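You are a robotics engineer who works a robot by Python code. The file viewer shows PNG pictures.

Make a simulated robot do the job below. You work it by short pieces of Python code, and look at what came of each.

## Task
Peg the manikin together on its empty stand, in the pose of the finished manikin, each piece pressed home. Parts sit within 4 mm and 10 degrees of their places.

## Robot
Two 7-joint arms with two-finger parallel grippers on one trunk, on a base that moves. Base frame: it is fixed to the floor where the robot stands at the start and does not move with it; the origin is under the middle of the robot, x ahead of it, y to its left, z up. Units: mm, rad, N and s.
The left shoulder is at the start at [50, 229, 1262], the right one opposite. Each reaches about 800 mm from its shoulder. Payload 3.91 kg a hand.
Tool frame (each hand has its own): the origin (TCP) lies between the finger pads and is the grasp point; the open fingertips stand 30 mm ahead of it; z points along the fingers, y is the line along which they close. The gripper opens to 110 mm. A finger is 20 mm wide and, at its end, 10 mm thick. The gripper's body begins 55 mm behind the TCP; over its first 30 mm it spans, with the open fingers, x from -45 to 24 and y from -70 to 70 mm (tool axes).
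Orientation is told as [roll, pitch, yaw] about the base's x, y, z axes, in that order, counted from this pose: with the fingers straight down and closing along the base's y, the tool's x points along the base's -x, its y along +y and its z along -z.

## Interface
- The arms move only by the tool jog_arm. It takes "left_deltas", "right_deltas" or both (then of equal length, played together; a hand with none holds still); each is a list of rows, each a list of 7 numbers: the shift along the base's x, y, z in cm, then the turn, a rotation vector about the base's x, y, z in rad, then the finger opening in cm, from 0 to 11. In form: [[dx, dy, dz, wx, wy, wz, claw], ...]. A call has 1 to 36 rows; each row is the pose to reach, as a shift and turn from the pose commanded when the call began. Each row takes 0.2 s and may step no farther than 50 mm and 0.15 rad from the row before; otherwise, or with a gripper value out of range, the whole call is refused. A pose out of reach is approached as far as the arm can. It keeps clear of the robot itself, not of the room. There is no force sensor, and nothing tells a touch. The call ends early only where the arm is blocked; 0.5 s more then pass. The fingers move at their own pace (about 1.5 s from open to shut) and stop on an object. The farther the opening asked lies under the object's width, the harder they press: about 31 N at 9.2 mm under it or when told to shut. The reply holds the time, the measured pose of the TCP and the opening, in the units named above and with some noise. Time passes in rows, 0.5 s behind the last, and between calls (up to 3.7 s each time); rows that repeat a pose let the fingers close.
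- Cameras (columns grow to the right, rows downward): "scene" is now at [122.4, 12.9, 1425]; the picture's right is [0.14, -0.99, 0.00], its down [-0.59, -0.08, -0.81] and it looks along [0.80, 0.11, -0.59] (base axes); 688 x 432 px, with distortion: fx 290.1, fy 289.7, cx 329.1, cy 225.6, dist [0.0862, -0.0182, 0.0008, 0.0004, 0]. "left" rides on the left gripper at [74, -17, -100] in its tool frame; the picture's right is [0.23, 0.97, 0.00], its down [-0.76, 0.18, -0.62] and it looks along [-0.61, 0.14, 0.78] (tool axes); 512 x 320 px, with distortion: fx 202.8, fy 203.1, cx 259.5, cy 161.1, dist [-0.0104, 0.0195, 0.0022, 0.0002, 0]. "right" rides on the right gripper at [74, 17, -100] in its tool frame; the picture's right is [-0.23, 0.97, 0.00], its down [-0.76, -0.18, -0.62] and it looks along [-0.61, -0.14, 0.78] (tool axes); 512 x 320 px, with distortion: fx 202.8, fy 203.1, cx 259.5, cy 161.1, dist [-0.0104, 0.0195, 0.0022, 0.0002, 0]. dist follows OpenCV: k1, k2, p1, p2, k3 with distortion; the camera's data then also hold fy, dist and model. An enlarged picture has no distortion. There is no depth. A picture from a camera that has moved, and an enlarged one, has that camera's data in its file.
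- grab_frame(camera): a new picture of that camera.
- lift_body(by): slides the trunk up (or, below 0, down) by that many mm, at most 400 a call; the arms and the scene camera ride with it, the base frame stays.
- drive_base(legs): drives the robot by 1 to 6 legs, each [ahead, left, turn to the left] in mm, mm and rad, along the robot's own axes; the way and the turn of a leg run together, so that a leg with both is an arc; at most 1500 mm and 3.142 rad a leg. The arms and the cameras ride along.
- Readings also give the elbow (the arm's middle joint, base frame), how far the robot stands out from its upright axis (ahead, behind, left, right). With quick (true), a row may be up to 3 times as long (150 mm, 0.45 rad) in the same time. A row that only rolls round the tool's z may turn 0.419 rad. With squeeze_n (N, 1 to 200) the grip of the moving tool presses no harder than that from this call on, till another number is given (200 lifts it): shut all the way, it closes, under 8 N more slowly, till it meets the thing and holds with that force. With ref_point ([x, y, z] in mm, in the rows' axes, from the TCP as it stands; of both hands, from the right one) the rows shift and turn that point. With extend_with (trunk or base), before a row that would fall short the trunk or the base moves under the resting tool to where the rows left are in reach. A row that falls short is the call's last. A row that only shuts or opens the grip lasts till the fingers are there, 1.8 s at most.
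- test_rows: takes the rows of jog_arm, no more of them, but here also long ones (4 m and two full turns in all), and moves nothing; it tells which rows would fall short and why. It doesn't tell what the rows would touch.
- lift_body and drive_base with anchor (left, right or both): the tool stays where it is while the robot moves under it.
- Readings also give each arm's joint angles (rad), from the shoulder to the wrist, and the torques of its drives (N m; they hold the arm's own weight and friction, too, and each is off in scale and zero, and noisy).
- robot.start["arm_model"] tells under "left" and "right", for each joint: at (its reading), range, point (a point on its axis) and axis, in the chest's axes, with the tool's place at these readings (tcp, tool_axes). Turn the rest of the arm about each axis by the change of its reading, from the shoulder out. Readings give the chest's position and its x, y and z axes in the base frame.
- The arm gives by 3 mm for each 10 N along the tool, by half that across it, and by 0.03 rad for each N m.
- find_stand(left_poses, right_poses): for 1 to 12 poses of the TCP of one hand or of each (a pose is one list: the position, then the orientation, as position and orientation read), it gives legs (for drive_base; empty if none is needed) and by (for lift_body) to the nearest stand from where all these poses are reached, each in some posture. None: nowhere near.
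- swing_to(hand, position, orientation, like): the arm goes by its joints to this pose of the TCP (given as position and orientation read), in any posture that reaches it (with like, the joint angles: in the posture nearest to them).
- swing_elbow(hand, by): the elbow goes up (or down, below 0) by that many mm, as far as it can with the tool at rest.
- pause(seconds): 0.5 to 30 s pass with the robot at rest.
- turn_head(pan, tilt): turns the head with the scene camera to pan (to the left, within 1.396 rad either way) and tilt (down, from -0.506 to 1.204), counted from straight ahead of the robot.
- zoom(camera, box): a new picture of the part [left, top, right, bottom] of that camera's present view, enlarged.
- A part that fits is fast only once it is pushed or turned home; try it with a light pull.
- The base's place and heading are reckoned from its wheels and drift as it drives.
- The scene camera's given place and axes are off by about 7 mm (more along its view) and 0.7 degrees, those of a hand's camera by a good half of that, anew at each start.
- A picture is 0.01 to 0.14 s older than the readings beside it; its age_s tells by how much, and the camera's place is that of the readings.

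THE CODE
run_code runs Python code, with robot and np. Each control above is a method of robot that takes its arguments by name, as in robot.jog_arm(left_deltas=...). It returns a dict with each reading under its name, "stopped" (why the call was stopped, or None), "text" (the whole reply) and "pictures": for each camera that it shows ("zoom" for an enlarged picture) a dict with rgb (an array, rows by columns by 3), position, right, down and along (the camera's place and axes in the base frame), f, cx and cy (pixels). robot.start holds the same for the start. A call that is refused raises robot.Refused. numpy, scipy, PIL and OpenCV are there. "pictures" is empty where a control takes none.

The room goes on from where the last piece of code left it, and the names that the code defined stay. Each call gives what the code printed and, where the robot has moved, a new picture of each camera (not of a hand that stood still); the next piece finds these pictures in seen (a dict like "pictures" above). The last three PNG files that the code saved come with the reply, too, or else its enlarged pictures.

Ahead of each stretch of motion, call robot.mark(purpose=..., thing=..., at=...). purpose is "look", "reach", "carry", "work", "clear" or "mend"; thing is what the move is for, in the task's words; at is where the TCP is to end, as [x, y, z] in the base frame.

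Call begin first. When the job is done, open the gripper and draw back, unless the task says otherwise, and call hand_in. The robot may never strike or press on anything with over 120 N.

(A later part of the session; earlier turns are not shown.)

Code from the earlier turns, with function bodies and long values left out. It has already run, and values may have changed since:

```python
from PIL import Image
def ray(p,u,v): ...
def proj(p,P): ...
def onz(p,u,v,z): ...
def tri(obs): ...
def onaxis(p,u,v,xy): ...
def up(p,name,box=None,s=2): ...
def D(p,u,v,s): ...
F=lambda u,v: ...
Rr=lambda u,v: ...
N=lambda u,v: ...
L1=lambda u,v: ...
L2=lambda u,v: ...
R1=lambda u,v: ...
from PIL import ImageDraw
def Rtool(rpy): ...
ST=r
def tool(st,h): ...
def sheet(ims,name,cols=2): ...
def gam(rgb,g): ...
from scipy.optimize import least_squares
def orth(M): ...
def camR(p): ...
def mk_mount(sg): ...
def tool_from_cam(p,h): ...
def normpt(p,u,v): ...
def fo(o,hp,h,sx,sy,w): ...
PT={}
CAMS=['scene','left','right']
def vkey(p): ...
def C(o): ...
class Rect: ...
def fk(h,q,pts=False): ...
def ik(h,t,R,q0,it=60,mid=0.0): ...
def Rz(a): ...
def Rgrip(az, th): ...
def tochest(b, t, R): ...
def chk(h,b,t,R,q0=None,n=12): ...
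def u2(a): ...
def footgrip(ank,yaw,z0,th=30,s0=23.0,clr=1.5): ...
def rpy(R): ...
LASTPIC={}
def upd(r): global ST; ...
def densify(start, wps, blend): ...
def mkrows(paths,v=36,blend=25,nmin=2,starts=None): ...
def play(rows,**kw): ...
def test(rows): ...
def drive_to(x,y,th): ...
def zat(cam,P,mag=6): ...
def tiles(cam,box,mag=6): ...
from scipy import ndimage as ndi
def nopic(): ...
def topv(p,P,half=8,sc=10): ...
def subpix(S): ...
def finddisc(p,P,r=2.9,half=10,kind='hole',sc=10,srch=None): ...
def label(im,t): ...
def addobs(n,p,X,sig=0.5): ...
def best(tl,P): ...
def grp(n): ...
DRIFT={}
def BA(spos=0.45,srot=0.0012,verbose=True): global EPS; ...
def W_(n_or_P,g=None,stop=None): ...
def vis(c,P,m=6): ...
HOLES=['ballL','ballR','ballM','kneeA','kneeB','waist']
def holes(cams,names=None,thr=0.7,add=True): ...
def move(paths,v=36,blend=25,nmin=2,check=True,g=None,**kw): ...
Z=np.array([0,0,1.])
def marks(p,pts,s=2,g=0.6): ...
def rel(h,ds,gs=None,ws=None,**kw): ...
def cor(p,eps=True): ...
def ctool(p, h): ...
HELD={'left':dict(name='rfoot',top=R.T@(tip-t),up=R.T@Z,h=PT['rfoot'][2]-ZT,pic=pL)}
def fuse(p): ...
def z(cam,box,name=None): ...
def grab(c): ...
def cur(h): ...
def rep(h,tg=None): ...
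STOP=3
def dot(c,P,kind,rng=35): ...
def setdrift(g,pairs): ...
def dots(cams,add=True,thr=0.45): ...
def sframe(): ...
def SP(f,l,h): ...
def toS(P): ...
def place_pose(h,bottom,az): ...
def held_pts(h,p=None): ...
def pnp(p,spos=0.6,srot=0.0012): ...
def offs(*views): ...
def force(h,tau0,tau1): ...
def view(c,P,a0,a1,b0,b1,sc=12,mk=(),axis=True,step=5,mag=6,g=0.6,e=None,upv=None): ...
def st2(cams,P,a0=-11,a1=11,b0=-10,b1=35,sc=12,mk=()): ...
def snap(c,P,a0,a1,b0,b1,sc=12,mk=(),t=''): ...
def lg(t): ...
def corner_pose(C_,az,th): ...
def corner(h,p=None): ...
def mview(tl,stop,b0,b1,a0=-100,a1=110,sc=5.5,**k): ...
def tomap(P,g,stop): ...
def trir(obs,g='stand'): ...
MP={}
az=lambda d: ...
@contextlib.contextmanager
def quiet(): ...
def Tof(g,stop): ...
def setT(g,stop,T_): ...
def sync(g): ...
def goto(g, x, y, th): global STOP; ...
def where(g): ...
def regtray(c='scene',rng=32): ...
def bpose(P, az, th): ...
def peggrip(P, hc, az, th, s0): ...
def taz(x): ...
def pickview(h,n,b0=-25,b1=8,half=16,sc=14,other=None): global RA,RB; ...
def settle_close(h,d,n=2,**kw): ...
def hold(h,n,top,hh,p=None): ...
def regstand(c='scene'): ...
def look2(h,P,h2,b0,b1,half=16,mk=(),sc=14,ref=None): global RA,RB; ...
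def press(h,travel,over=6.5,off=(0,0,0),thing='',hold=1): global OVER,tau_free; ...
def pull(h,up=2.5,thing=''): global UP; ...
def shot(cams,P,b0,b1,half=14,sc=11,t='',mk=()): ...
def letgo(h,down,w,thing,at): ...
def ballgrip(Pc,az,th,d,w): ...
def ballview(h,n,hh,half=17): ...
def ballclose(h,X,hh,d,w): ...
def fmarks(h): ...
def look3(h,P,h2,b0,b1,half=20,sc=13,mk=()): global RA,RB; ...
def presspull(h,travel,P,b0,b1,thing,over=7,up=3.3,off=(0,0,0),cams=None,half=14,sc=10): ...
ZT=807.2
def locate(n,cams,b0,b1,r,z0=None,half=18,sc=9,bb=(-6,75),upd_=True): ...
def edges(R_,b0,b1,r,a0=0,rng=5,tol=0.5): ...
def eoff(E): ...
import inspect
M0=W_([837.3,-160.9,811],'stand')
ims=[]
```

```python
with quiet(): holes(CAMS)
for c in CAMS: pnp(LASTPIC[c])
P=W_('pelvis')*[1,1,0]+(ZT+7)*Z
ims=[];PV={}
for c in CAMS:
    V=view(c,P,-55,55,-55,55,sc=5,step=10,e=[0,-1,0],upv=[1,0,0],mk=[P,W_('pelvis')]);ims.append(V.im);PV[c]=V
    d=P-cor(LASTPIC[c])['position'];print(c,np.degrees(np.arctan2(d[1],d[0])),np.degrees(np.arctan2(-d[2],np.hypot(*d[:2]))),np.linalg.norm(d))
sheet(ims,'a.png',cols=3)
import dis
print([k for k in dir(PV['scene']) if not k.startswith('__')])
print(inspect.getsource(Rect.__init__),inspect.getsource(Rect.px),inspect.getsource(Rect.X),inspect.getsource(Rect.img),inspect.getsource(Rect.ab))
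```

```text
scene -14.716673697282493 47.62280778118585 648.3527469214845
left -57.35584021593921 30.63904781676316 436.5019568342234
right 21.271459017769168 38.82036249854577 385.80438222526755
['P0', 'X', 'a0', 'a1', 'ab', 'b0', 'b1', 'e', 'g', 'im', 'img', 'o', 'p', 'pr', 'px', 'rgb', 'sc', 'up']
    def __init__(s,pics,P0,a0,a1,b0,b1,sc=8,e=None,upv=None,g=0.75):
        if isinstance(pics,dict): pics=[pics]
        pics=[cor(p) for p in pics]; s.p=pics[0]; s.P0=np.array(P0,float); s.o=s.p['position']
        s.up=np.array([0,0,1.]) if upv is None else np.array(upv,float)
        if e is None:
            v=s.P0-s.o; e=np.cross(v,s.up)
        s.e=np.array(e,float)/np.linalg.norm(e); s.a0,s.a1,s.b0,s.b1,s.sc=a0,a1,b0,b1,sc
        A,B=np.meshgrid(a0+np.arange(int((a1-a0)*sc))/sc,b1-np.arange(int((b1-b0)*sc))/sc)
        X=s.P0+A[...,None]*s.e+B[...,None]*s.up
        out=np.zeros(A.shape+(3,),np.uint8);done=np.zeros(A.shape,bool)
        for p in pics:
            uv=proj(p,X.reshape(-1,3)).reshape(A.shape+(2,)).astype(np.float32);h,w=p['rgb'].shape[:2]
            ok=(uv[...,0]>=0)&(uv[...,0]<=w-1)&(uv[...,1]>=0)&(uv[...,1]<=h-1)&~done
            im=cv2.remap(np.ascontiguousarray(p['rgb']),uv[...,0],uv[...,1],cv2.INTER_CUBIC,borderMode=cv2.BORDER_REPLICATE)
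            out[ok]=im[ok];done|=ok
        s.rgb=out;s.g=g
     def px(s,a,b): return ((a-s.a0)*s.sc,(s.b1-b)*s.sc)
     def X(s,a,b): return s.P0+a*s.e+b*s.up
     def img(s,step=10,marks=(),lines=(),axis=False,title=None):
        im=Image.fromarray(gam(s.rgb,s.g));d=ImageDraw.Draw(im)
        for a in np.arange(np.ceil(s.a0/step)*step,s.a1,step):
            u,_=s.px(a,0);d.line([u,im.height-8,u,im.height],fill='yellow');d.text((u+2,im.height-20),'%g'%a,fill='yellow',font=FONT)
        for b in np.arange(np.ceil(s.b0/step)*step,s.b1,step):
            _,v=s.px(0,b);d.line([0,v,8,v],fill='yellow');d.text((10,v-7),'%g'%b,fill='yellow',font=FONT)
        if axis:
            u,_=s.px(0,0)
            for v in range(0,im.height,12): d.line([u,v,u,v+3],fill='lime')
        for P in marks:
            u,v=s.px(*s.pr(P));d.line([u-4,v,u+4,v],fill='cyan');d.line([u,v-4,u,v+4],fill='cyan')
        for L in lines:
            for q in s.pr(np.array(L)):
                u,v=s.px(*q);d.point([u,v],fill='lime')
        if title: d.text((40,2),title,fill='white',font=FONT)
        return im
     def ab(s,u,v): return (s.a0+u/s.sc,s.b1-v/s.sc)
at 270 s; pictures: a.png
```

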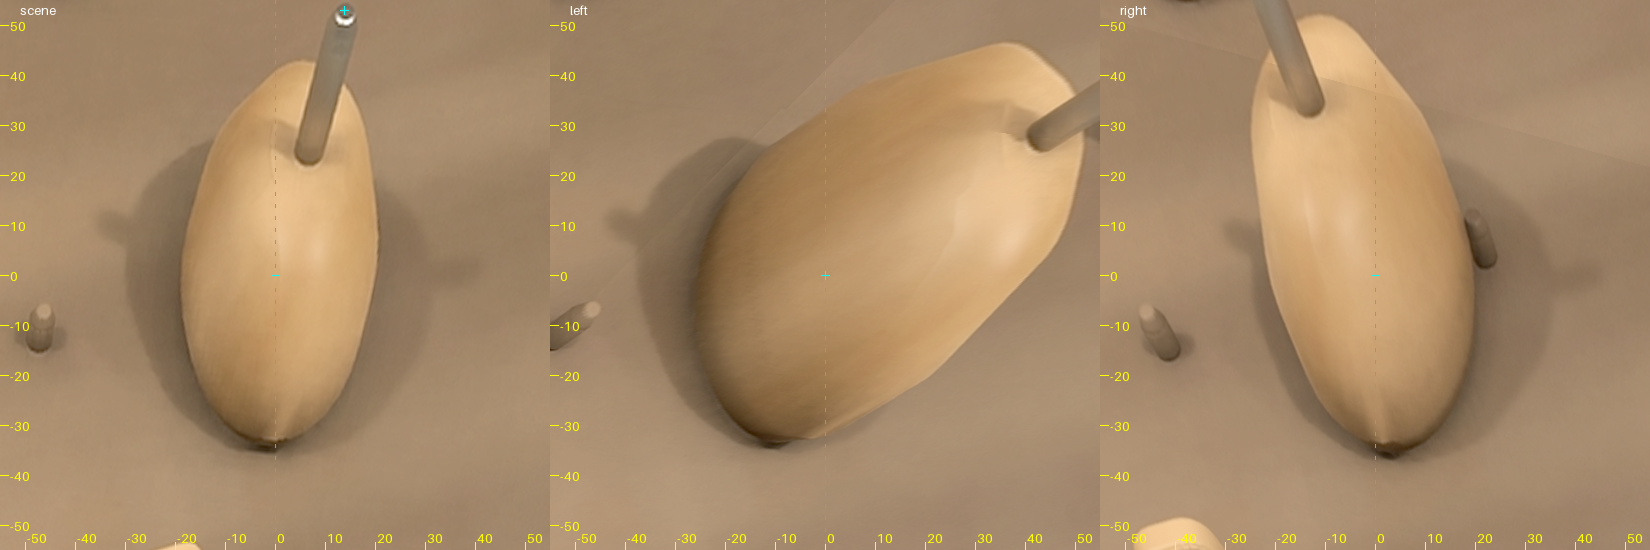

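```python
from scipy.spatial import ConvexHull
def hullpts(R_,X,n=140):
    ab=np.array(R_.pr(X));ab=ab if ab.shape[1]==2 else ab.T
    H=ab[ConvexHull(ab).vertices];H=np.r_[H,H[:1]];s=np.r_[0,np.cumsum(np.linalg.norm(np.diff(H,axis=0),axis=1))]
    q=np.linspace(0,s[-1],n,endpoint=False);Pt=np.c_[np.interp(q,s,H[:,0]),np.interp(q,s,H[:,1])]
    T=np.roll(Pt,-1,0)-np.roll(Pt,1,0);T/=np.linalg.norm(T,axis=1)[:,None];return Pt,np.c_[T[:,1],-T[:,0]],ab
def edgepts(R_,Pt,Nn,rng):
    I=np.log(R_.rgb.astype(float)+8);I=np.stack([ndi.gaussian_filter(I[...,k],R_.sc*.25) for k in range(3)],2)
    ss=np.arange(-rng,rng,.1);Qq=Pt[:,None]+ss[None,:,None]*Nn[:,None];u,v=R_.px(Qq[...,0],Qq[...,1])
    S=np.stack([ndi.map_coordinates(I[...,k],[v,u],order=1,mode='nearest') for k in range(3)],2)
    G=np.linalg.norm(np.gradient(S,axis=1),axis=2)*10*np.exp(-ss**2/(2*(rng*.9)**2));i=G.argmax(1)
    return Pt+ss[i][:,None]*Nn,G.max(1)
def silfit(model,x0,views,free=None,rngs=(4,3,2,1.2,1.0),keep=None,gmin=0.04):
    x=np.array(x0,float);free=list(range(len(x))) if free is None else free
    for rng in rngs:
        D=[]
        for R_ in views:
            Pt,Nn,_=hullpts(R_,model(x));E,g=edgepts(R_,Pt,Nn,rng);ok=g>gmin
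            if keep is not None: ok&=keep(R_,Pt,Nn)
            D.append((R_,E[ok],Nn[ok]))
        def res(y):
            xx=x.copy();xx[free]=y;X=model(xx);o=[]
            for R_,E,Nn in D:
                ab=np.array(R_.pr(X));ab=ab if ab.shape[1]==2 else ab.T
                o.append((ab@Nn.T).max(0)-(E*Nn).sum(1))
            return np.r_[np.concatenate(o),(y-np.array(x0,float)[free])*0.02]
        r=least_squares(res,x[free],loss='cauchy',f_scale=0.35,diff_step=None);x[free]=r.x
    ims=[]
    for R_,E,Nn in D:
        im=R_.img(step=10);d=ImageDraw.Draw(im)
        for a_,b_ in hullpts(R_,model(x))[0]:
            u,v=R_.px(a_,b_);d.ellipse([u-1,v-1,u+1,v+1],fill='lime')
        ims.append(im)
    print('fit',x.round(2),'mad',np.median(abs(r.fun)).round(2));return x,ims
ph=np.linspace(0,2*np.pi,72,endpoint=False)
def oval(C,yaw,prof,k):
    return np.concatenate([np.c_[a*np.cos(ph),a*k*np.sin(ph),np.full(len(ph),z_)] for z_,a in prof])@Rz(np.radians(yaw)).T+C
P0p=W_('pelvis')*[1,1,0]+ZT*Z
def pel(x): return oval(P0p+[x[0],x[1],0],x[2],[(0,x[4]),(4,x[5]),(12,x[6]),(22,x[7]),(x[9],x[8])],x[3])
PV={c:view(c,P,-60,60,-50,62,sc=5,step=10,e=[0,-1,0],upv=[1,0,0]) for c in CAMS}
xp,ims=silfit(pel,[0,0,0,.58,28,32,32,26,18,31],list(PV.values()))
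sheet(ims,'a.png',cols=3)
```

```text
fit [ 0.06 -0.13  0.35  0.6  28.29 30.69 30.73 25.97 20.47 30.05] mad 0.11
at 270 s; pictures: a.png
```

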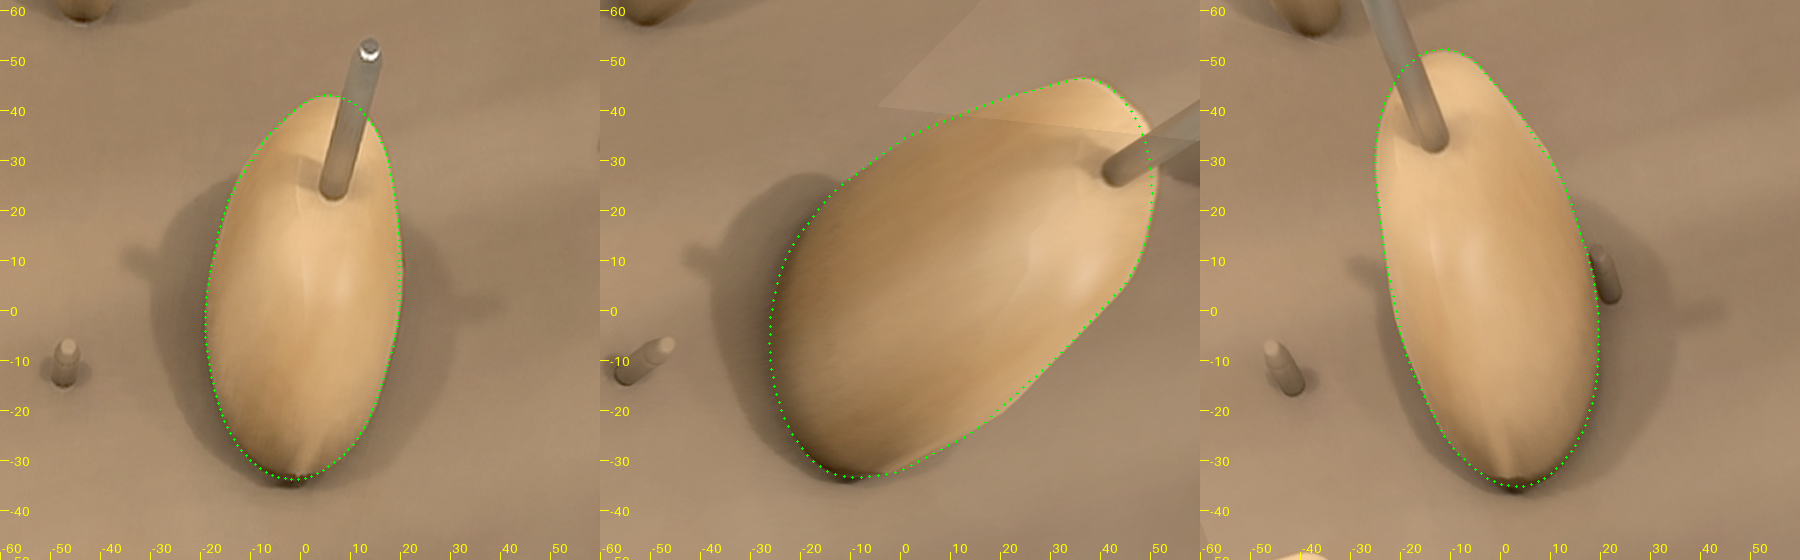

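```python
yawP=xp[2];azP=yawP-30
tP,RP=peggrip(W_('pelvis'),ZT+32,azP,45,6)
Q={h:np.array(ST[h+'_joint angles']) for h in('left','right')};b=(*ST['robot x, y, heading'],ST['chest position'][2])
chk('right',b,tP,RP)
robot.mark(purpose='reach',thing='pelvis',at=tP.tolist())
move({'right':[(tP+45*Z-35*u2(azP),RP,24),(tP+4*Z,RP,24)]},v=38)
pickview('right','pelvis',b0=-45,b1=8,half=22,sc=12,other='scene')
```

```text
right err 0.0 0.000 q [ 1.04  0.26 -1.37  1.61  0.27 -1.71  1.61] margin 0.30 sh-wr 452 elbow [703. 733. 992.] wrist [ 834. 1003. 1002.]
right t [949.68 936.04 872.61] rpy [ -0.08 -44.95 -29.46] w 24.5 q [ 1.07  0.27 -1.4   1.63  0.31 -1.71  1.64] | read-cam [-0.55  0.92 -0.83] | err [-0.7  -0.78  1.13] [-0.02  0.08  0.13] deg
part top in tool [-11.37   0.58  17.06]  corner rel. top [ -5.5    2.46 -24.25]
at 273 s; pictures: scene, right, a.png
```

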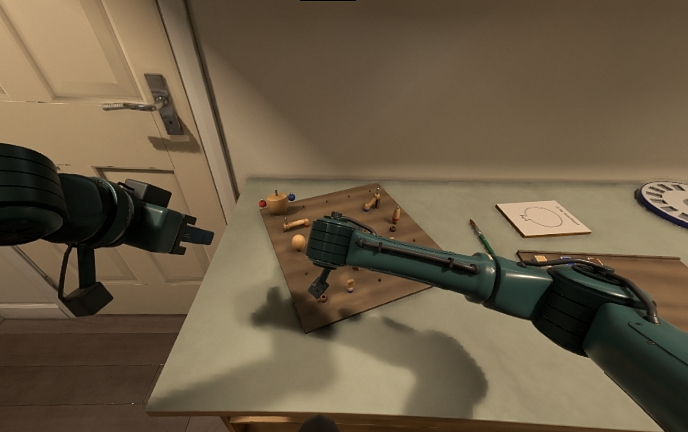

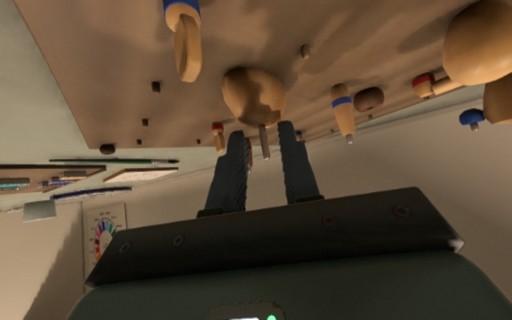

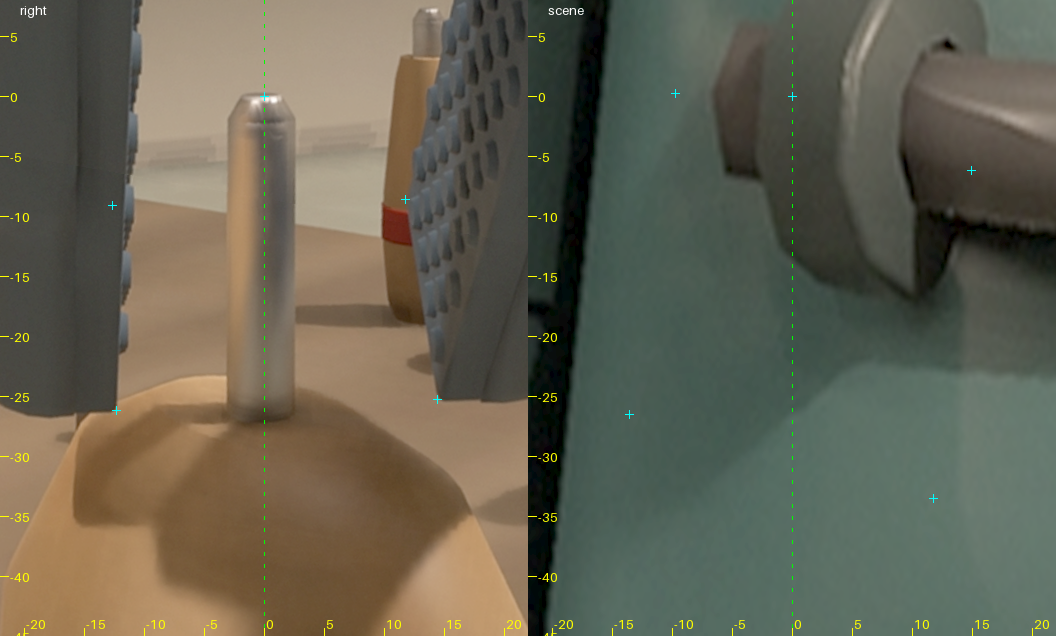

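```python
t,R=ctool(LASTPIC['right'],'right')
settle_close('right',R@[0,0.8,0]-1.2*Z)
grab('right');grab('left')
with quiet(): holes(['right','left'])
pnp(LASTPIC['right']);pnp(LASTPIC['left'])
P=W_('pelvis');RA=view('right',P,-22,22,-45,8,sc=12,mk=[P]+fmarks('right'))
PV={c:view(c,P0p+7*Z,-60,60,-50,62,sc=5,step=10,e=[0,-1,0],upv=[1,0,0]) for c in('left',)}
x2,ims=silfit(pel,xp,list(PV.values()),free=[0,1,2],rngs=(2,1.2,1))
print(edges(RA,-26,-20,2.8))
sheet([RA.im]+ims,'a.png')
```

```text
right t [950.31 936.85 870.77] rpy [ -0.1  -44.88 -29.39] w 4.4 q [ 1.07  0.26 -1.4   1.62  0.31 -1.71  1.64] | read-cam [-0.22  1.3   0.46]
fit [ 0.39  0.72  0.9   0.6  28.29 30.69 30.73 25.97 20.47 30.05] mad 0.18
(-0.15, 2.3, 1.68)
at 274 s; pictures: scene, right, a.png
```

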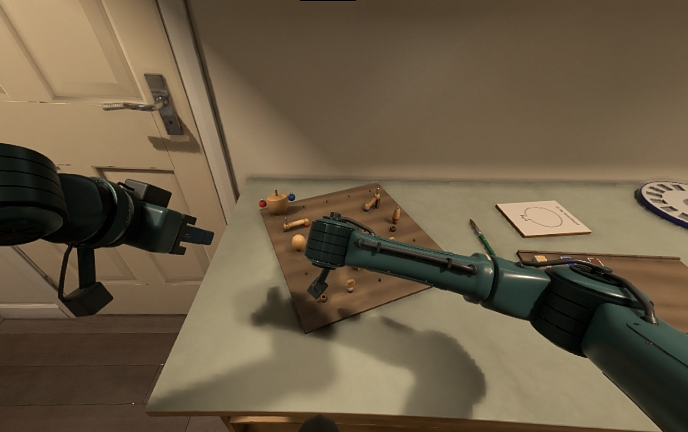

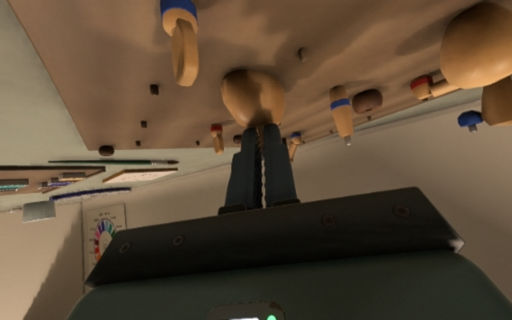

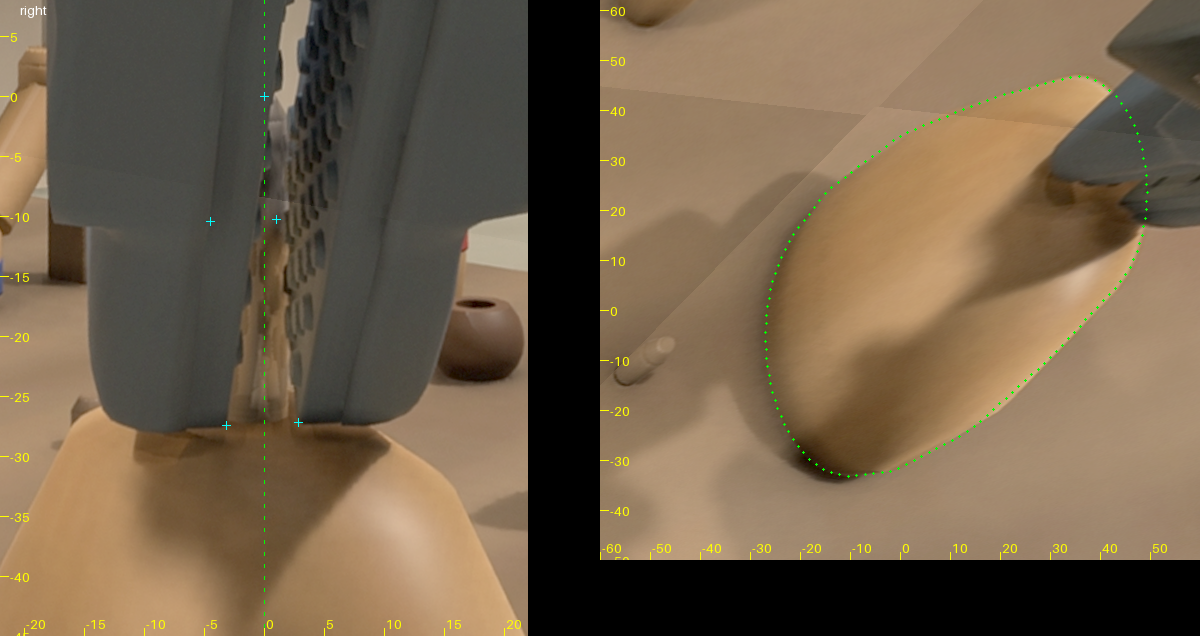

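```python
hold('right','pelvis',W_('pelvis'),60.2);HELD['right']['top'][1]=0
t,R=ctool(LASTPIC['right'],'right');HELD['right']['dir']=R.T@u2(0.6)
Q={h:np.array(ST[h+'_joint angles']) for h in('left','right')}
for az_,th in((0,28),(5,29),(10,30),(22,40),(25,45)):
    t,R=ballgrip(W_('waist')-9*Z,taz(az_),th,5,6);print(az_,th,end=' ');chk('left',b,t,R)
ims=[]
for c in('left','right'):
    ims.append(view(c,W_('waist')*[1,1,0]+ZT*Z,-90,90,-20,70,sc=5,step=10,mk=[W_('waist'),W_('bfore'),W_('rarm')]).im)
sheet(ims,'a.png',cols=1)
```

```text
held pelvis [-12.54  -0.85  16.17] [-0.71  0.   -0.71]
0 28 left err 0.0 0.000 q [ 1.19 -0.05 -1.26  0.76  0.73 -1.16  0.84] margin 0.35 sh-wr 582 elbow [ 778. 1211. 1036.] wrist [ 986.  996. 1008.]
5 29 left err 0.0 0.000 q [ 1.19 -0.07 -1.27  0.74  0.67 -1.18  0.94] margin 0.33 sh-wr 583 elbow [ 776. 1205. 1035.] wrist [ 982.  987. 1006.]
10 30 left err 0.0 0.000 q [ 1.19 -0.1  -1.27  0.72  0.62 -1.21  1.04] margin 0.30 sh-wr 585 elbow [ 774. 1197. 1036.] wrist [ 978.  978. 1004.]
22 40 left err 0.0 0.000 q [ 1.12 -0.16 -1.23  0.72  0.3  -1.27  1.34] margin 0.24 sh-wr 585 elbow [ 761. 1178. 1019.] wrist [952. 949. 983.]
25 45 left err 0.0 0.000 q [ 1.09 -0.2  -1.2   0.7   0.14 -1.29  1.42] margin 0.20 sh-wr 587 elbow [ 753. 1169. 1010.] wrist [941. 937. 971.]
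at 274 s; pictures: a.png
```

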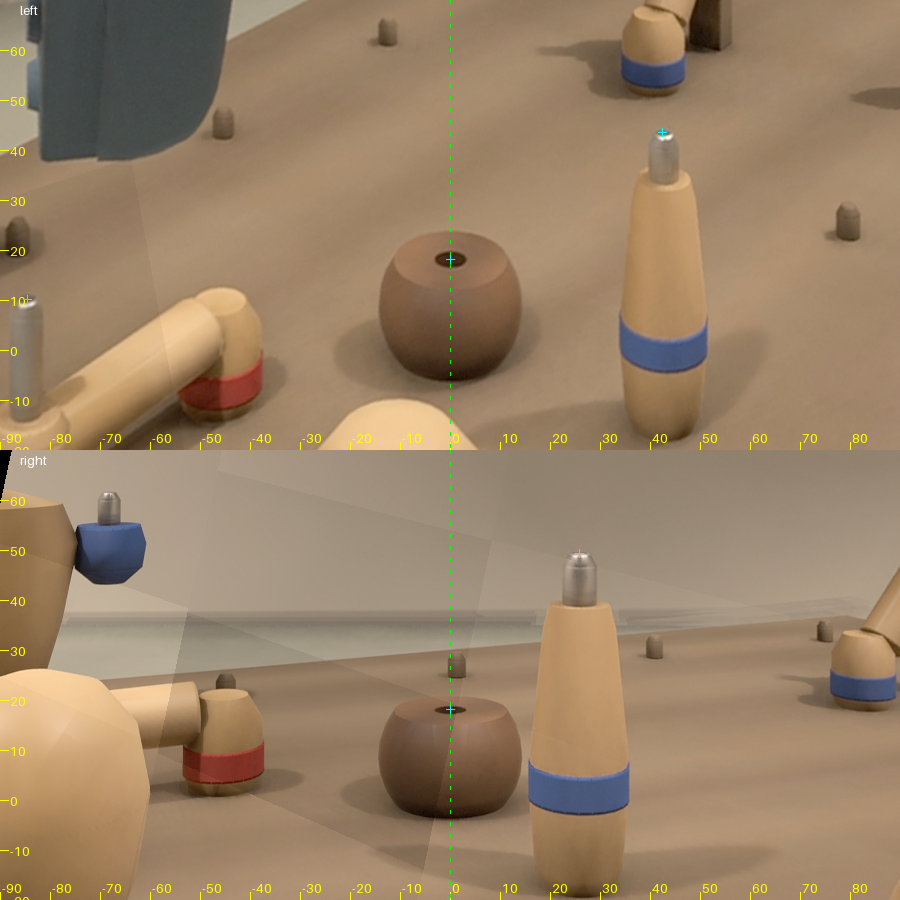

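```python
cR=bpose([435,-200,1040],10,45)
t,R=cur('right')
azW=taz(2);tW,RW=ballgrip(W_('waist')-9*Z,azW,28,5,6)
robot.mark(purpose='reach',thing='waist ball (pelvis lifted in the other hand)',at=tW.tolist())
tl,Rl=cur('left')
move({'right':[(t+70*Z,R),cR],'left':[(tl+[60,-60,-10],Rgrip(-20,36),36),(tW+75*Z-15*u2(azW),RW,40),(tW+5*Z,RW,40)]},v=36)
Xw=ballview('left','waist',9,half=30)
```

```text
right t [ 832.4   809.53 1039.6 ] rpy [  0.29 -45.24   3.72] w 4.4 q [ 1.17  1.08 -1.    2.42  0.9  -1.46  1.06] | read-cam [ 1.    1.14 -1.21] | err [ 0.51  1.31 -0.4 ] [ 0.22 -0.23 -0.12] deg
left t [1072.44  985.55  845.47] rpy [  0.26 -27.8   -4.57] w 39.3 q [ 1.21 -0.04 -1.31  0.79  0.75 -1.19  0.9 ] | read-cam [-1.47 -0.51 -0.33] | err [-1.69 -0.    0.36] [ 0.24  0.18 -0.03] deg
hole off map [2.12 0.24 0.  ] 0.98 centre in tool [ 2.77  0.43 31.52] corner above tray 7.064623372675669
at 277 s; pictures: scene, right, left, a.png
```

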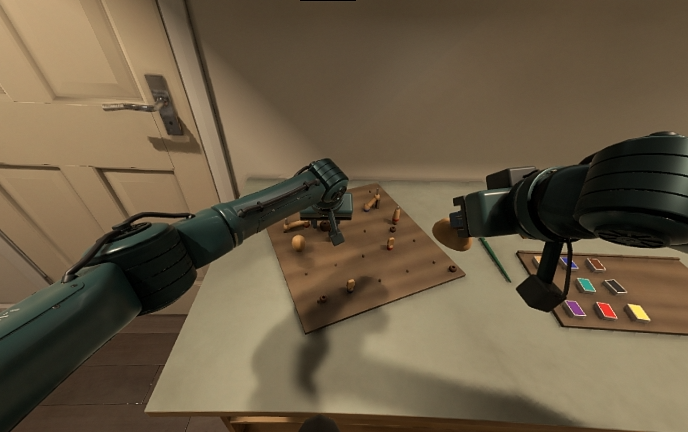

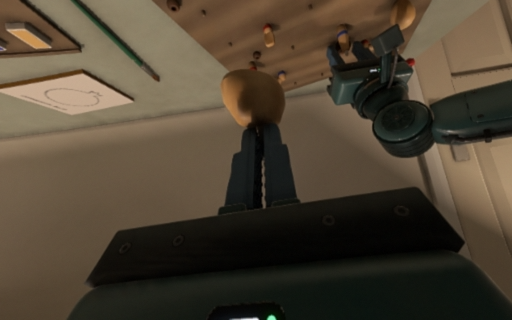

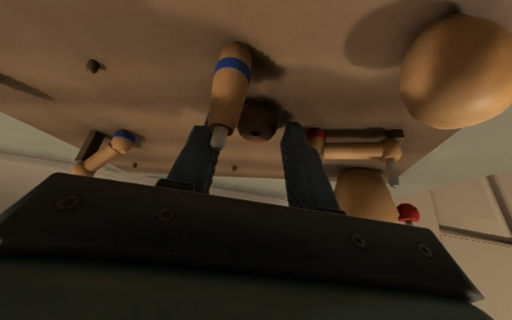

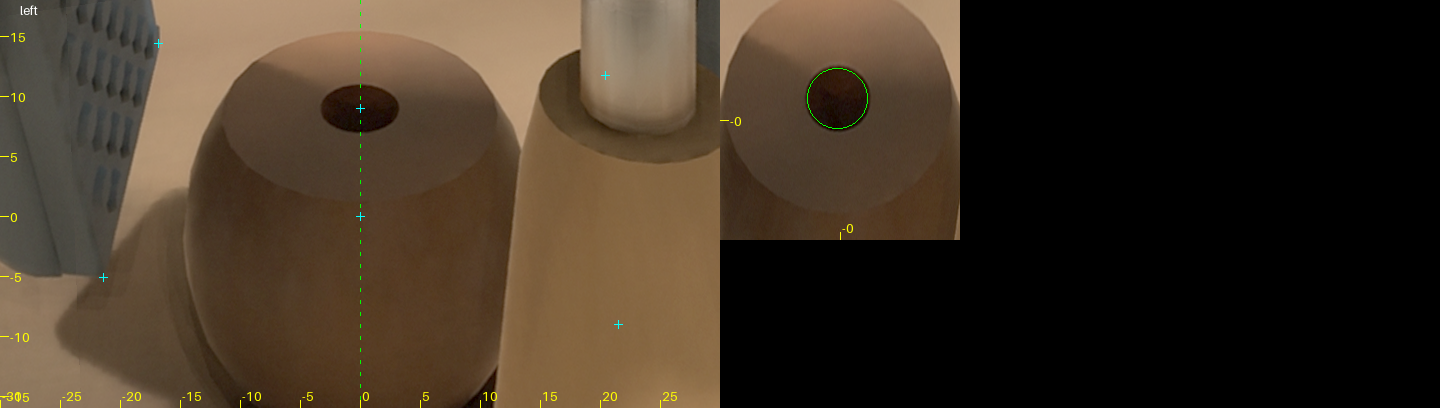

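```python
Xw2=Xw+np.array([-1.0,-0.1,0.65])
ballclose('left',Xw2,9,5,6)
grab('left');t,R=ctool(LASTPIC['left'],'left')
X,s,im=finddisc(zat('left',Xw2),Xw2,r=3.0,half=14);print(X-Xw2,s,R.T@(X-9*Z-t),corner('left')[2]-ZT)
RA=view('left',X-9*Z,-30,30,-18,18,sc=12,mk=[X]+fmarks('left'));sheet([RA.im,im],'a.png')
```

```text
left t [1075.28  985.59  839.89] rpy [  0.23 -27.79  -4.61] w 27.8 q [ 1.21 -0.05 -1.3   0.75  0.75 -1.17  0.88] | read-cam [-0.96 -0.58 -0.78]
[-1.93 -0.19  0.  ] 0.9745926 [ 4.92 -0.31 23.33] 1.4858898134525589
at 279 s; pictures: scene, left, a.png
```

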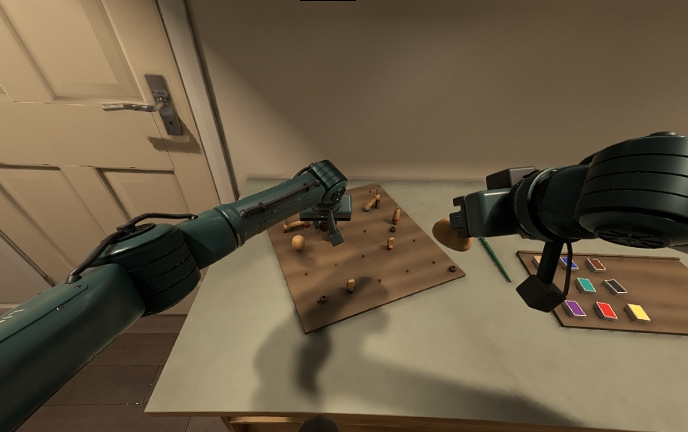

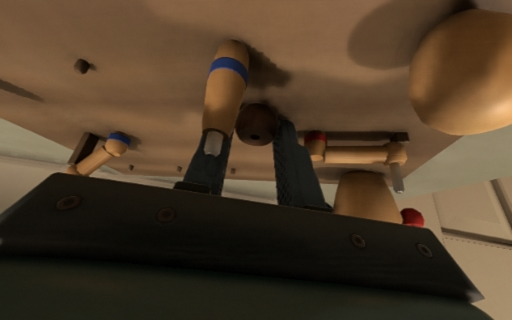

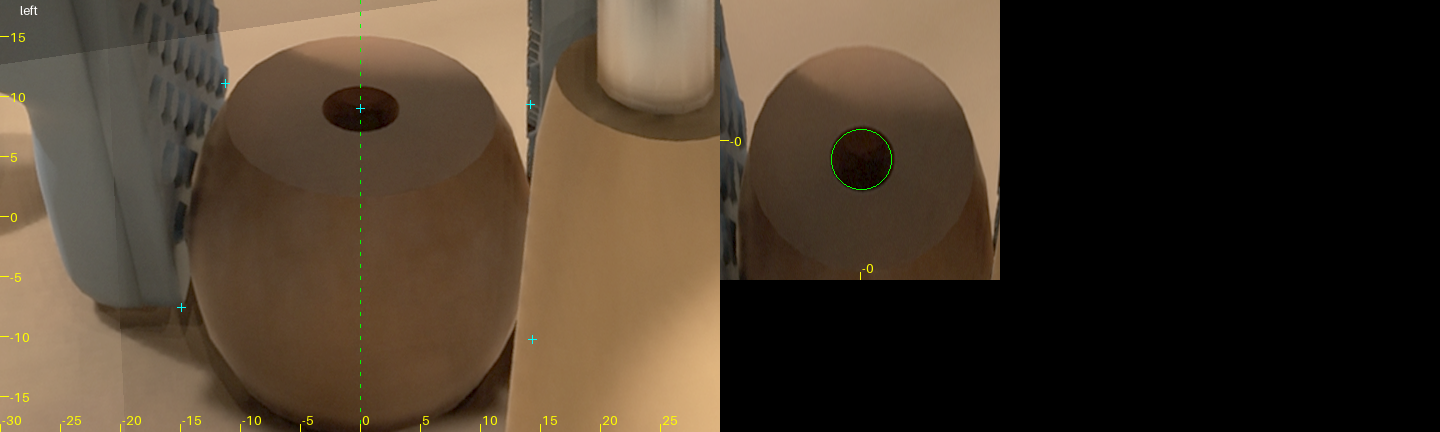

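```python
hold('left','waist',W_('waist')+[0.2,0,0],18.1);HELD['left']['top'][1]=0
HOLES.remove('waist')
def wristd(h,t,R):
    wr=t-R[:,2]*192;seg=[W_(MP['elB'],'stand')+s*Z for s in np.linspace(-60,90,16)]
    return min(np.linalg.norm(wr-s) for s in seg)
def bstand(x,y,th,zc=None):
    P=W_([x,y,0],'stand');return (P[0],P[1],th+DRIFT[STOP,'stand'][2],zc or ST['chest position'][2])
Q={h:np.array(ST[h+'_joint angles']) for h in('left','right')}
o,a=sframe()
for zc in(1144,1220):
  bs=bstand(335,215,-0.06,zc);print(zc)
  for hh in(162,180):
    t,R=place_pose('right',SP(0,0,hh),a-180+60);chk('right',bs,t,R);print(' wrist to model',wristd('right',t,R))
  for hh in(195,228):
    t,R=place_pose('left',SP(0,0,hh),a-180-55);chk('left',bs,t,R)
```

```text
held waist [ 0.15 -0.15 16.41] [-0.47  0.   -0.88]
1144
right err 0.0 0.000 q [ 1.24  0.87 -1.06  1.88  1.36 -1.09  0.11] margin 0.63 sh-wr 392 elbow [ 429. -285. 1084.] wrist [ 655. -107. 1170.]
 wrist to model 92.55865813510275
right err 0.0 0.000 q [ 1.28  0.87 -1.06  1.88  1.39 -1.12  0.12] margin 0.64 sh-wr 393 elbow [ 433. -285. 1093.] wrist [ 655. -107. 1188.]
 wrist to model 92.63493010046004
left err 0.0 0.000 q [ 1.51  0.03 -1.25  1.17  1.42 -1.35 -0.07] margin 0.43 sh-wr 531 elbow [ 666.  354. 1132.] wrist [ 760.   79. 1207.]
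left err 0.0 0.000 q [ 1.58  0.01 -1.24  1.14  1.46 -1.39 -0.07] margin 0.41 sh-wr 536 elbow [ 665.  350. 1153.] wrist [ 760.   79. 1240.]
1220
right err 0.0 0.000 q [ 1.05  0.87 -1.06  1.87  1.23 -0.97  0.07] margin 0.64 sh-wr 394 elbow [ 415. -281. 1122.] wrist [ 655. -107. 1170.]
 wrist to model 92.55865813510275
right err 0.0 0.000 q [ 1.09  0.87 -1.06  1.88  1.26 -1.    0.08] margin 0.63 sh-wr 392 elbow [ 418. -283. 1131.] wrist [ 655. -107. 1188.]
 wrist to model 92.63493010046004
left err 0.0 0.000 q [ 1.35  0.04 -1.27  1.19  1.29 -1.27 -0.08] margin 0.44 sh-wr 527 elbow [ 661.  359. 1159.] wrist [ 760.   79. 1207.]
left err 0.0 0.000 q [ 1.42  0.03 -1.27  1.19  1.35 -1.3  -0.07] margin 0.44 sh-wr 527 elbow [ 664.  357. 1180.] wrist [ 760.   79. 1240.]
at 279 s; pictures: none, as the robot has not moved
```

```python
t,R=cur('left');cL=bpose([430,200,1050],-20,28)
robot.mark(purpose='carry',thing='pelvis and waist ball to the stand',at=SP(0,0,215).tolist())
move({'left':[(t+90*Z,R),cL]},v=40)
goto('stand',330,215,-0.06)
regstand()
o,a=sframe()
ims=[]
for c in CAMS:
    with quiet(): dots([c])
    pnp(LASTPIC[c]);ims.append(view(c,SP(0,0,171.8),-40,40,-50,15,sc=7,step=10,mk=[SP(0,0,171.8),SP(0,20,162),SP(0,-20,162)]).im)
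sheet(ims,'a.png',cols=3)
```

```text
left t [ 868.78 1205.84 1052.64] rpy [ -0.38 -28.34 -25.57] w 27.8 q [ 1.29  1.01 -0.96  2.24  1.32 -1.6   0.78] | read-cam [-2.16 -0.28  0.93] | err [ 0.34 -0.74  2.64] [-0.45 -0.16  0.21] deg
base [267.7, 213.9, -0.204] dt 7.800000000000011
drift [-88.52 -72.36] -7.910173401415198
dot gap 83.9594319586615 robot in map [330.07 213.96  -0.07]
at 290 s; pictures: scene, right, left, a.png
```

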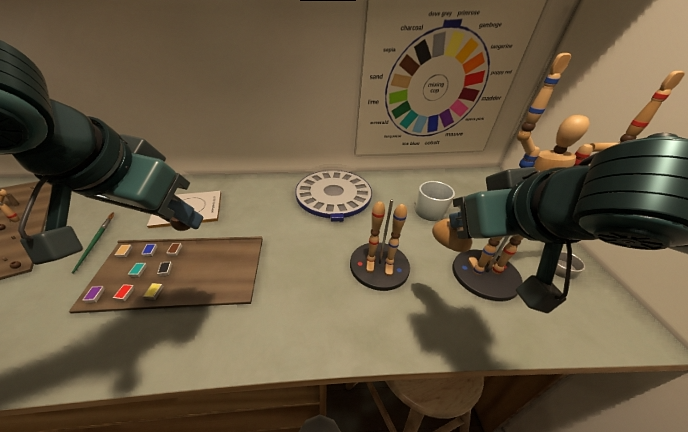

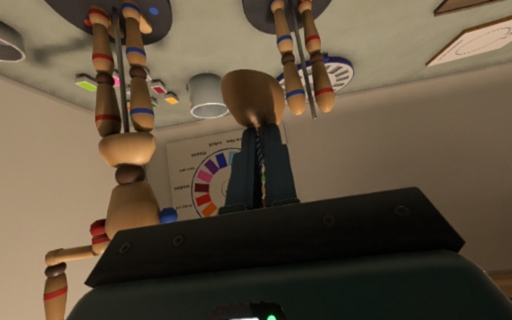

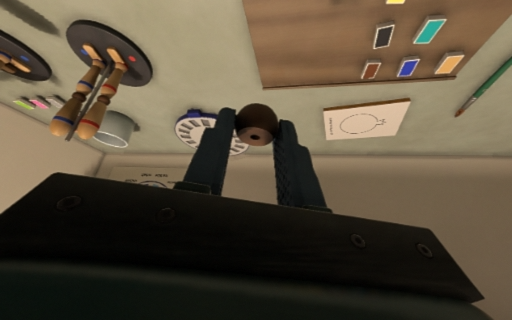

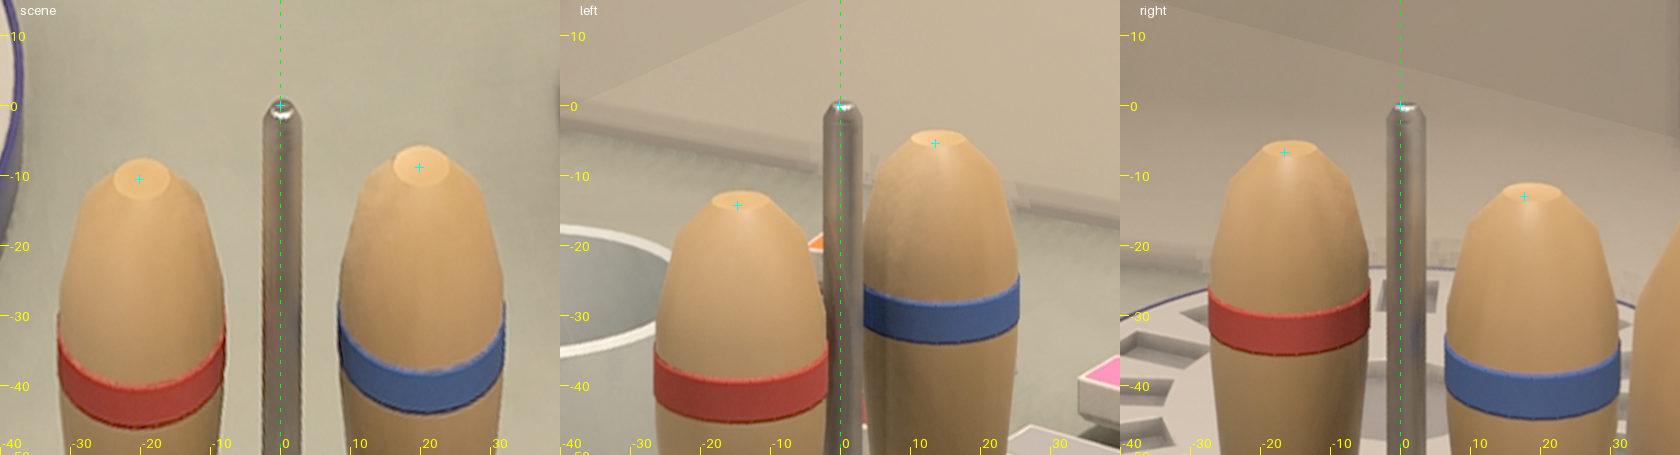

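```python
M0=W_([837.3,-160.9,811],'stand');am=np.degrees(DRIFT[STOP,'stand'][2])
def pelprof(x): return [(0,x[4]),(4,x[5]),(12,x[6]),(22,x[7]),(x[9],x[8])]
def pelM(x): return oval(M0+[x[0],x[1],x[3]],am+90+x[2],pelprof(xp),xp[3])
V=view('right',M0+162*Z,-45,45,-25,65,sc=8,step=10)
x3,ims=silfit(pelM,[0,0,0,162],[V],rngs=(3,2,1.2,1))
V2=view('right',M0+230*Z,-60,60,-45,45,sc=8,step=10)
sheet(ims+[V2.im],'a.png')
```

```text
fit [ -0.71   0.26   0.19 164.08] mad 0.11
at 290 s; pictures: a.png
```

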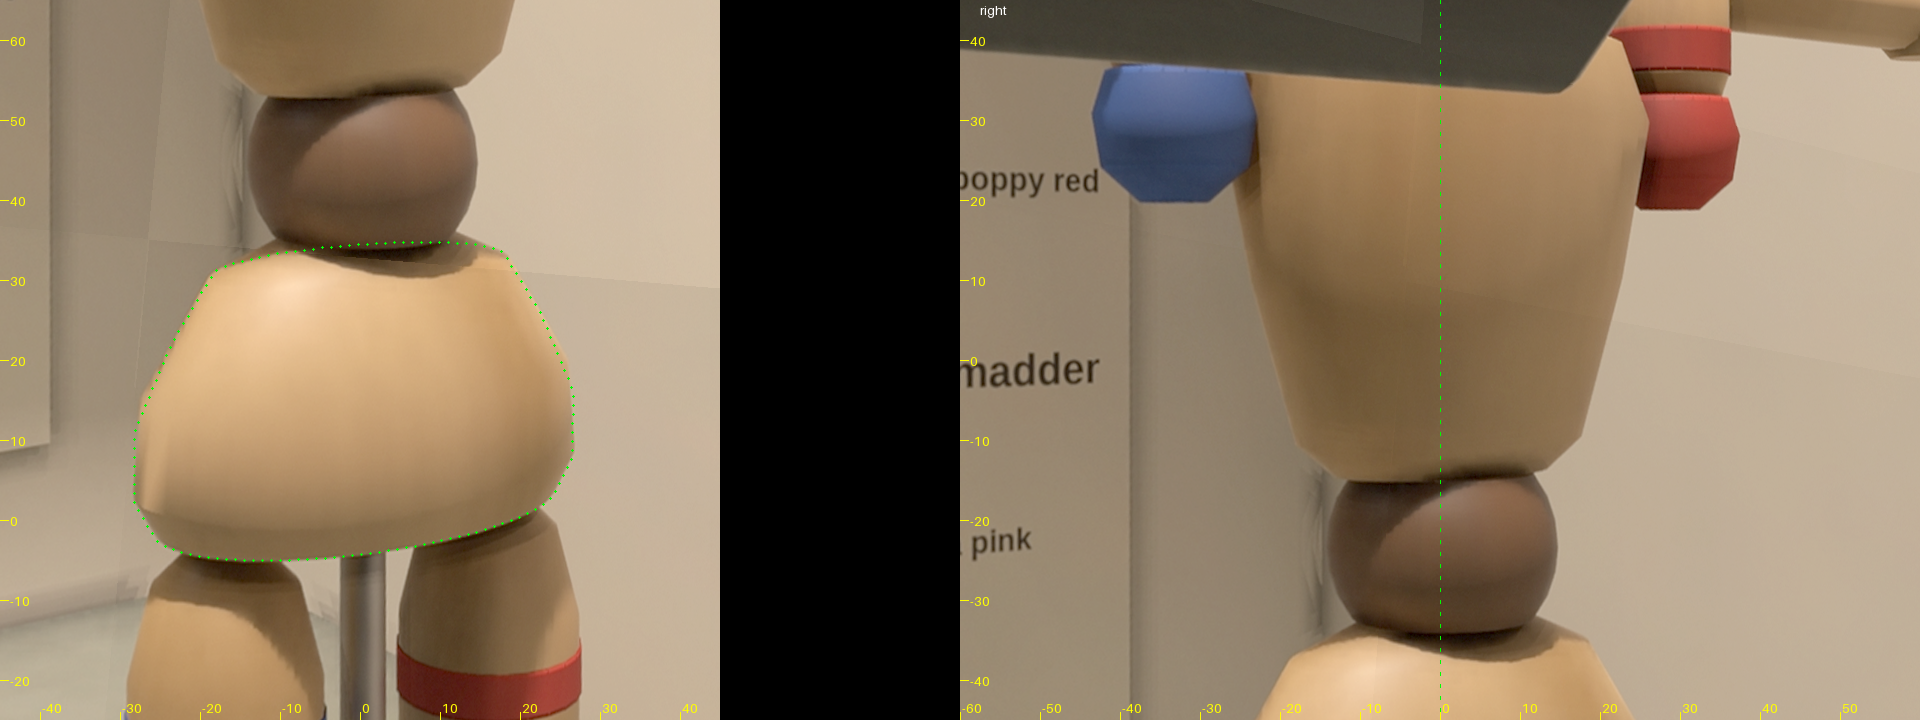

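```python
azs=a-180+60
tip=SP(0,0,172.0)
t1,R1=place_pose('right',tip+6*Z,azs)
robot.mark(purpose='carry',thing='pelvis onto the rod',at=(t1-14*Z).tolist())
move({'right':[(t1+25*Z-25*u2(azs),R1),(t1,R1)]},v=30)
def refresh(cams):
    for c in cams:
        grab(c)
        with quiet(): dots([c])
        pnp(LASTPIC[c])
def pelH(x): return oval(tip+[x[0],x[1],x[3]],a+90+x[2],pelprof(xp),xp[3])
def pelcheck(z0):
    global VS
    refresh(CAMS);tp,bt=held_pts('right');print('held bottom rel tip',bt-tip)
    VS=[view(c,tip,-42,42,-35,50,sc=7,step=10,mk=[tip]) for c in CAMS]
    x,ims=silfit(pelH,[*(bt-tip)[:2],0,(bt-tip)[2]],VS,rngs=(3,2,1.2,1),keep=lambda R_,Pt,Nn:Nn[:,1]<0.6)
    sheet(ims,'a.png',cols=3);return x
xh=pelcheck(6)
```

```text
right t [ 768.81  -23.12 1049.64] rpy [  0.39 -45.04  35.89] w 4.4 q [ 1.24  0.83 -1.02  1.84  1.36 -1.14  0.1 ] | read-cam [ 0.59 -0.96 -1.07] | err [ 2.51  1.41 -2.17] [ 0.28  0.01 -0.07] deg
held bottom rel tip [2.52 1.7  3.89]
fit [1.68 1.33 0.33 3.93] mad 0.2
at 293 s; pictures: scene, right, a.png
```

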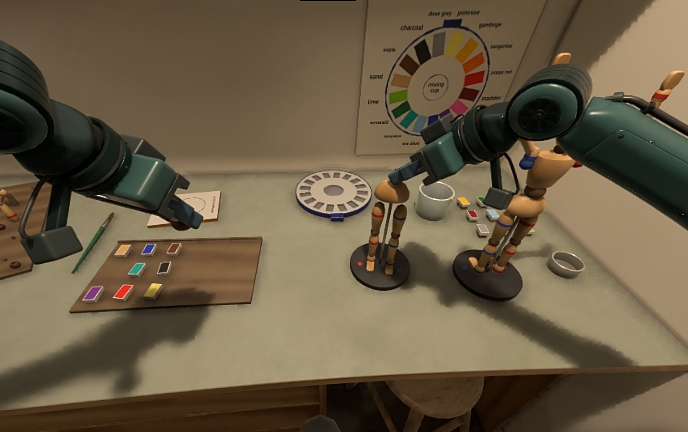

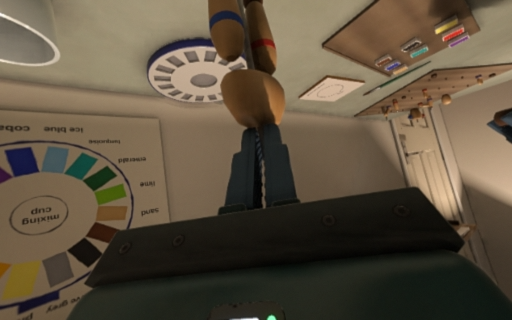

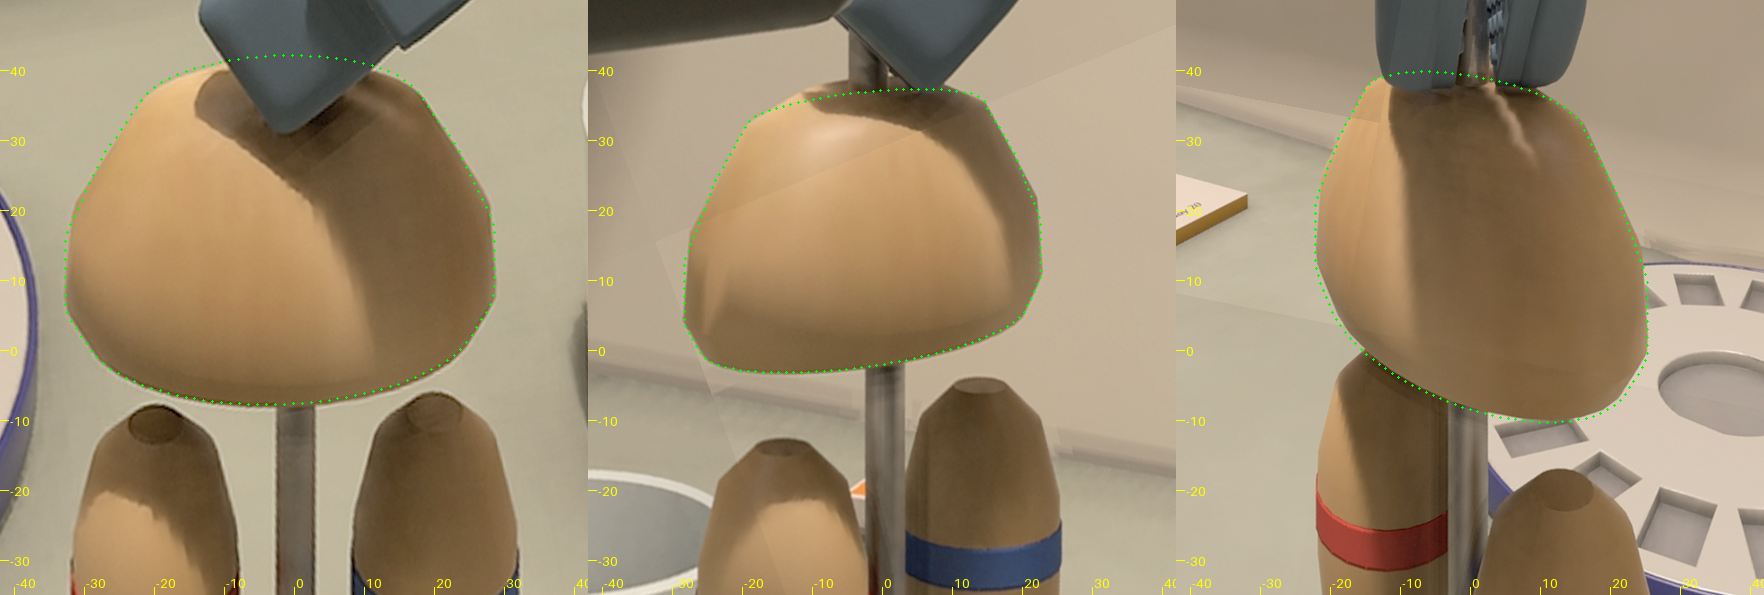

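```python
def peloff(x):
    vs=[]
    for V in VS:
        m=lambda y:pelH([*(x[:2]+y[0]*V.e[:2]),x[2],x[3]+y[1]])
        with quiet(): y,_=silfit(m,[0,0],[V],rngs=(2,1.2,1),keep=lambda R_,Pt,Nn:Nn[:,1]<0.6)
        pa=V.e[:2]@x[:2]+y[0];e=edges(V,-18,-11,2.8,rng=4,tol=.2);print(V.p['cam'],'pelvis',round(pa,2),'z',round(x[3]+y[1],1),'rod',e);vs.append((V,pa-e[0]))
    off=offs(*vs);print('off',off,[round(float(v[0].e@off-v[1]),2) for v in vs]);return off
off=peloff(xh);nopic()
```

```text
scene pelvis -1.85 z 3.7 rod (0.2, 2.75, 4.1)
left pelvis -2.03 z 3.9 rod (0.4, 2.8, 2.39)
right pelvis -0.34 z 4.3 rod (-0.35, 2.75, 3.44)
off [2.14 1.21 0.  ] [-0.0, 0.0, 0.0]
at 293 s; pictures: dummy.png
```

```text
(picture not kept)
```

```python
d=-off-1.8*Z
rel('right',[d*.7,d,d])
xh=pelcheck(2);off=peloff(xh)
```

```text
held bottom rel tip [-1.12 -1.46  4.73]
fit [-1.21 -1.32  0.42  4.44] mad 0.19
scene pelvis 1.76 z 4.2 rod (0.15, 2.65, 4.22)
left pelvis 1.67 z 4.4 rod (0.4, 2.8, 2.32)
right pelvis 0.64 z 4.7 rod (-0.0, 2.8, 3.72)
off [-0.9 -1.3  0. ] [-0.05, 0.04, 0.03]
at 294 s; pictures: scene, right, a.png
```

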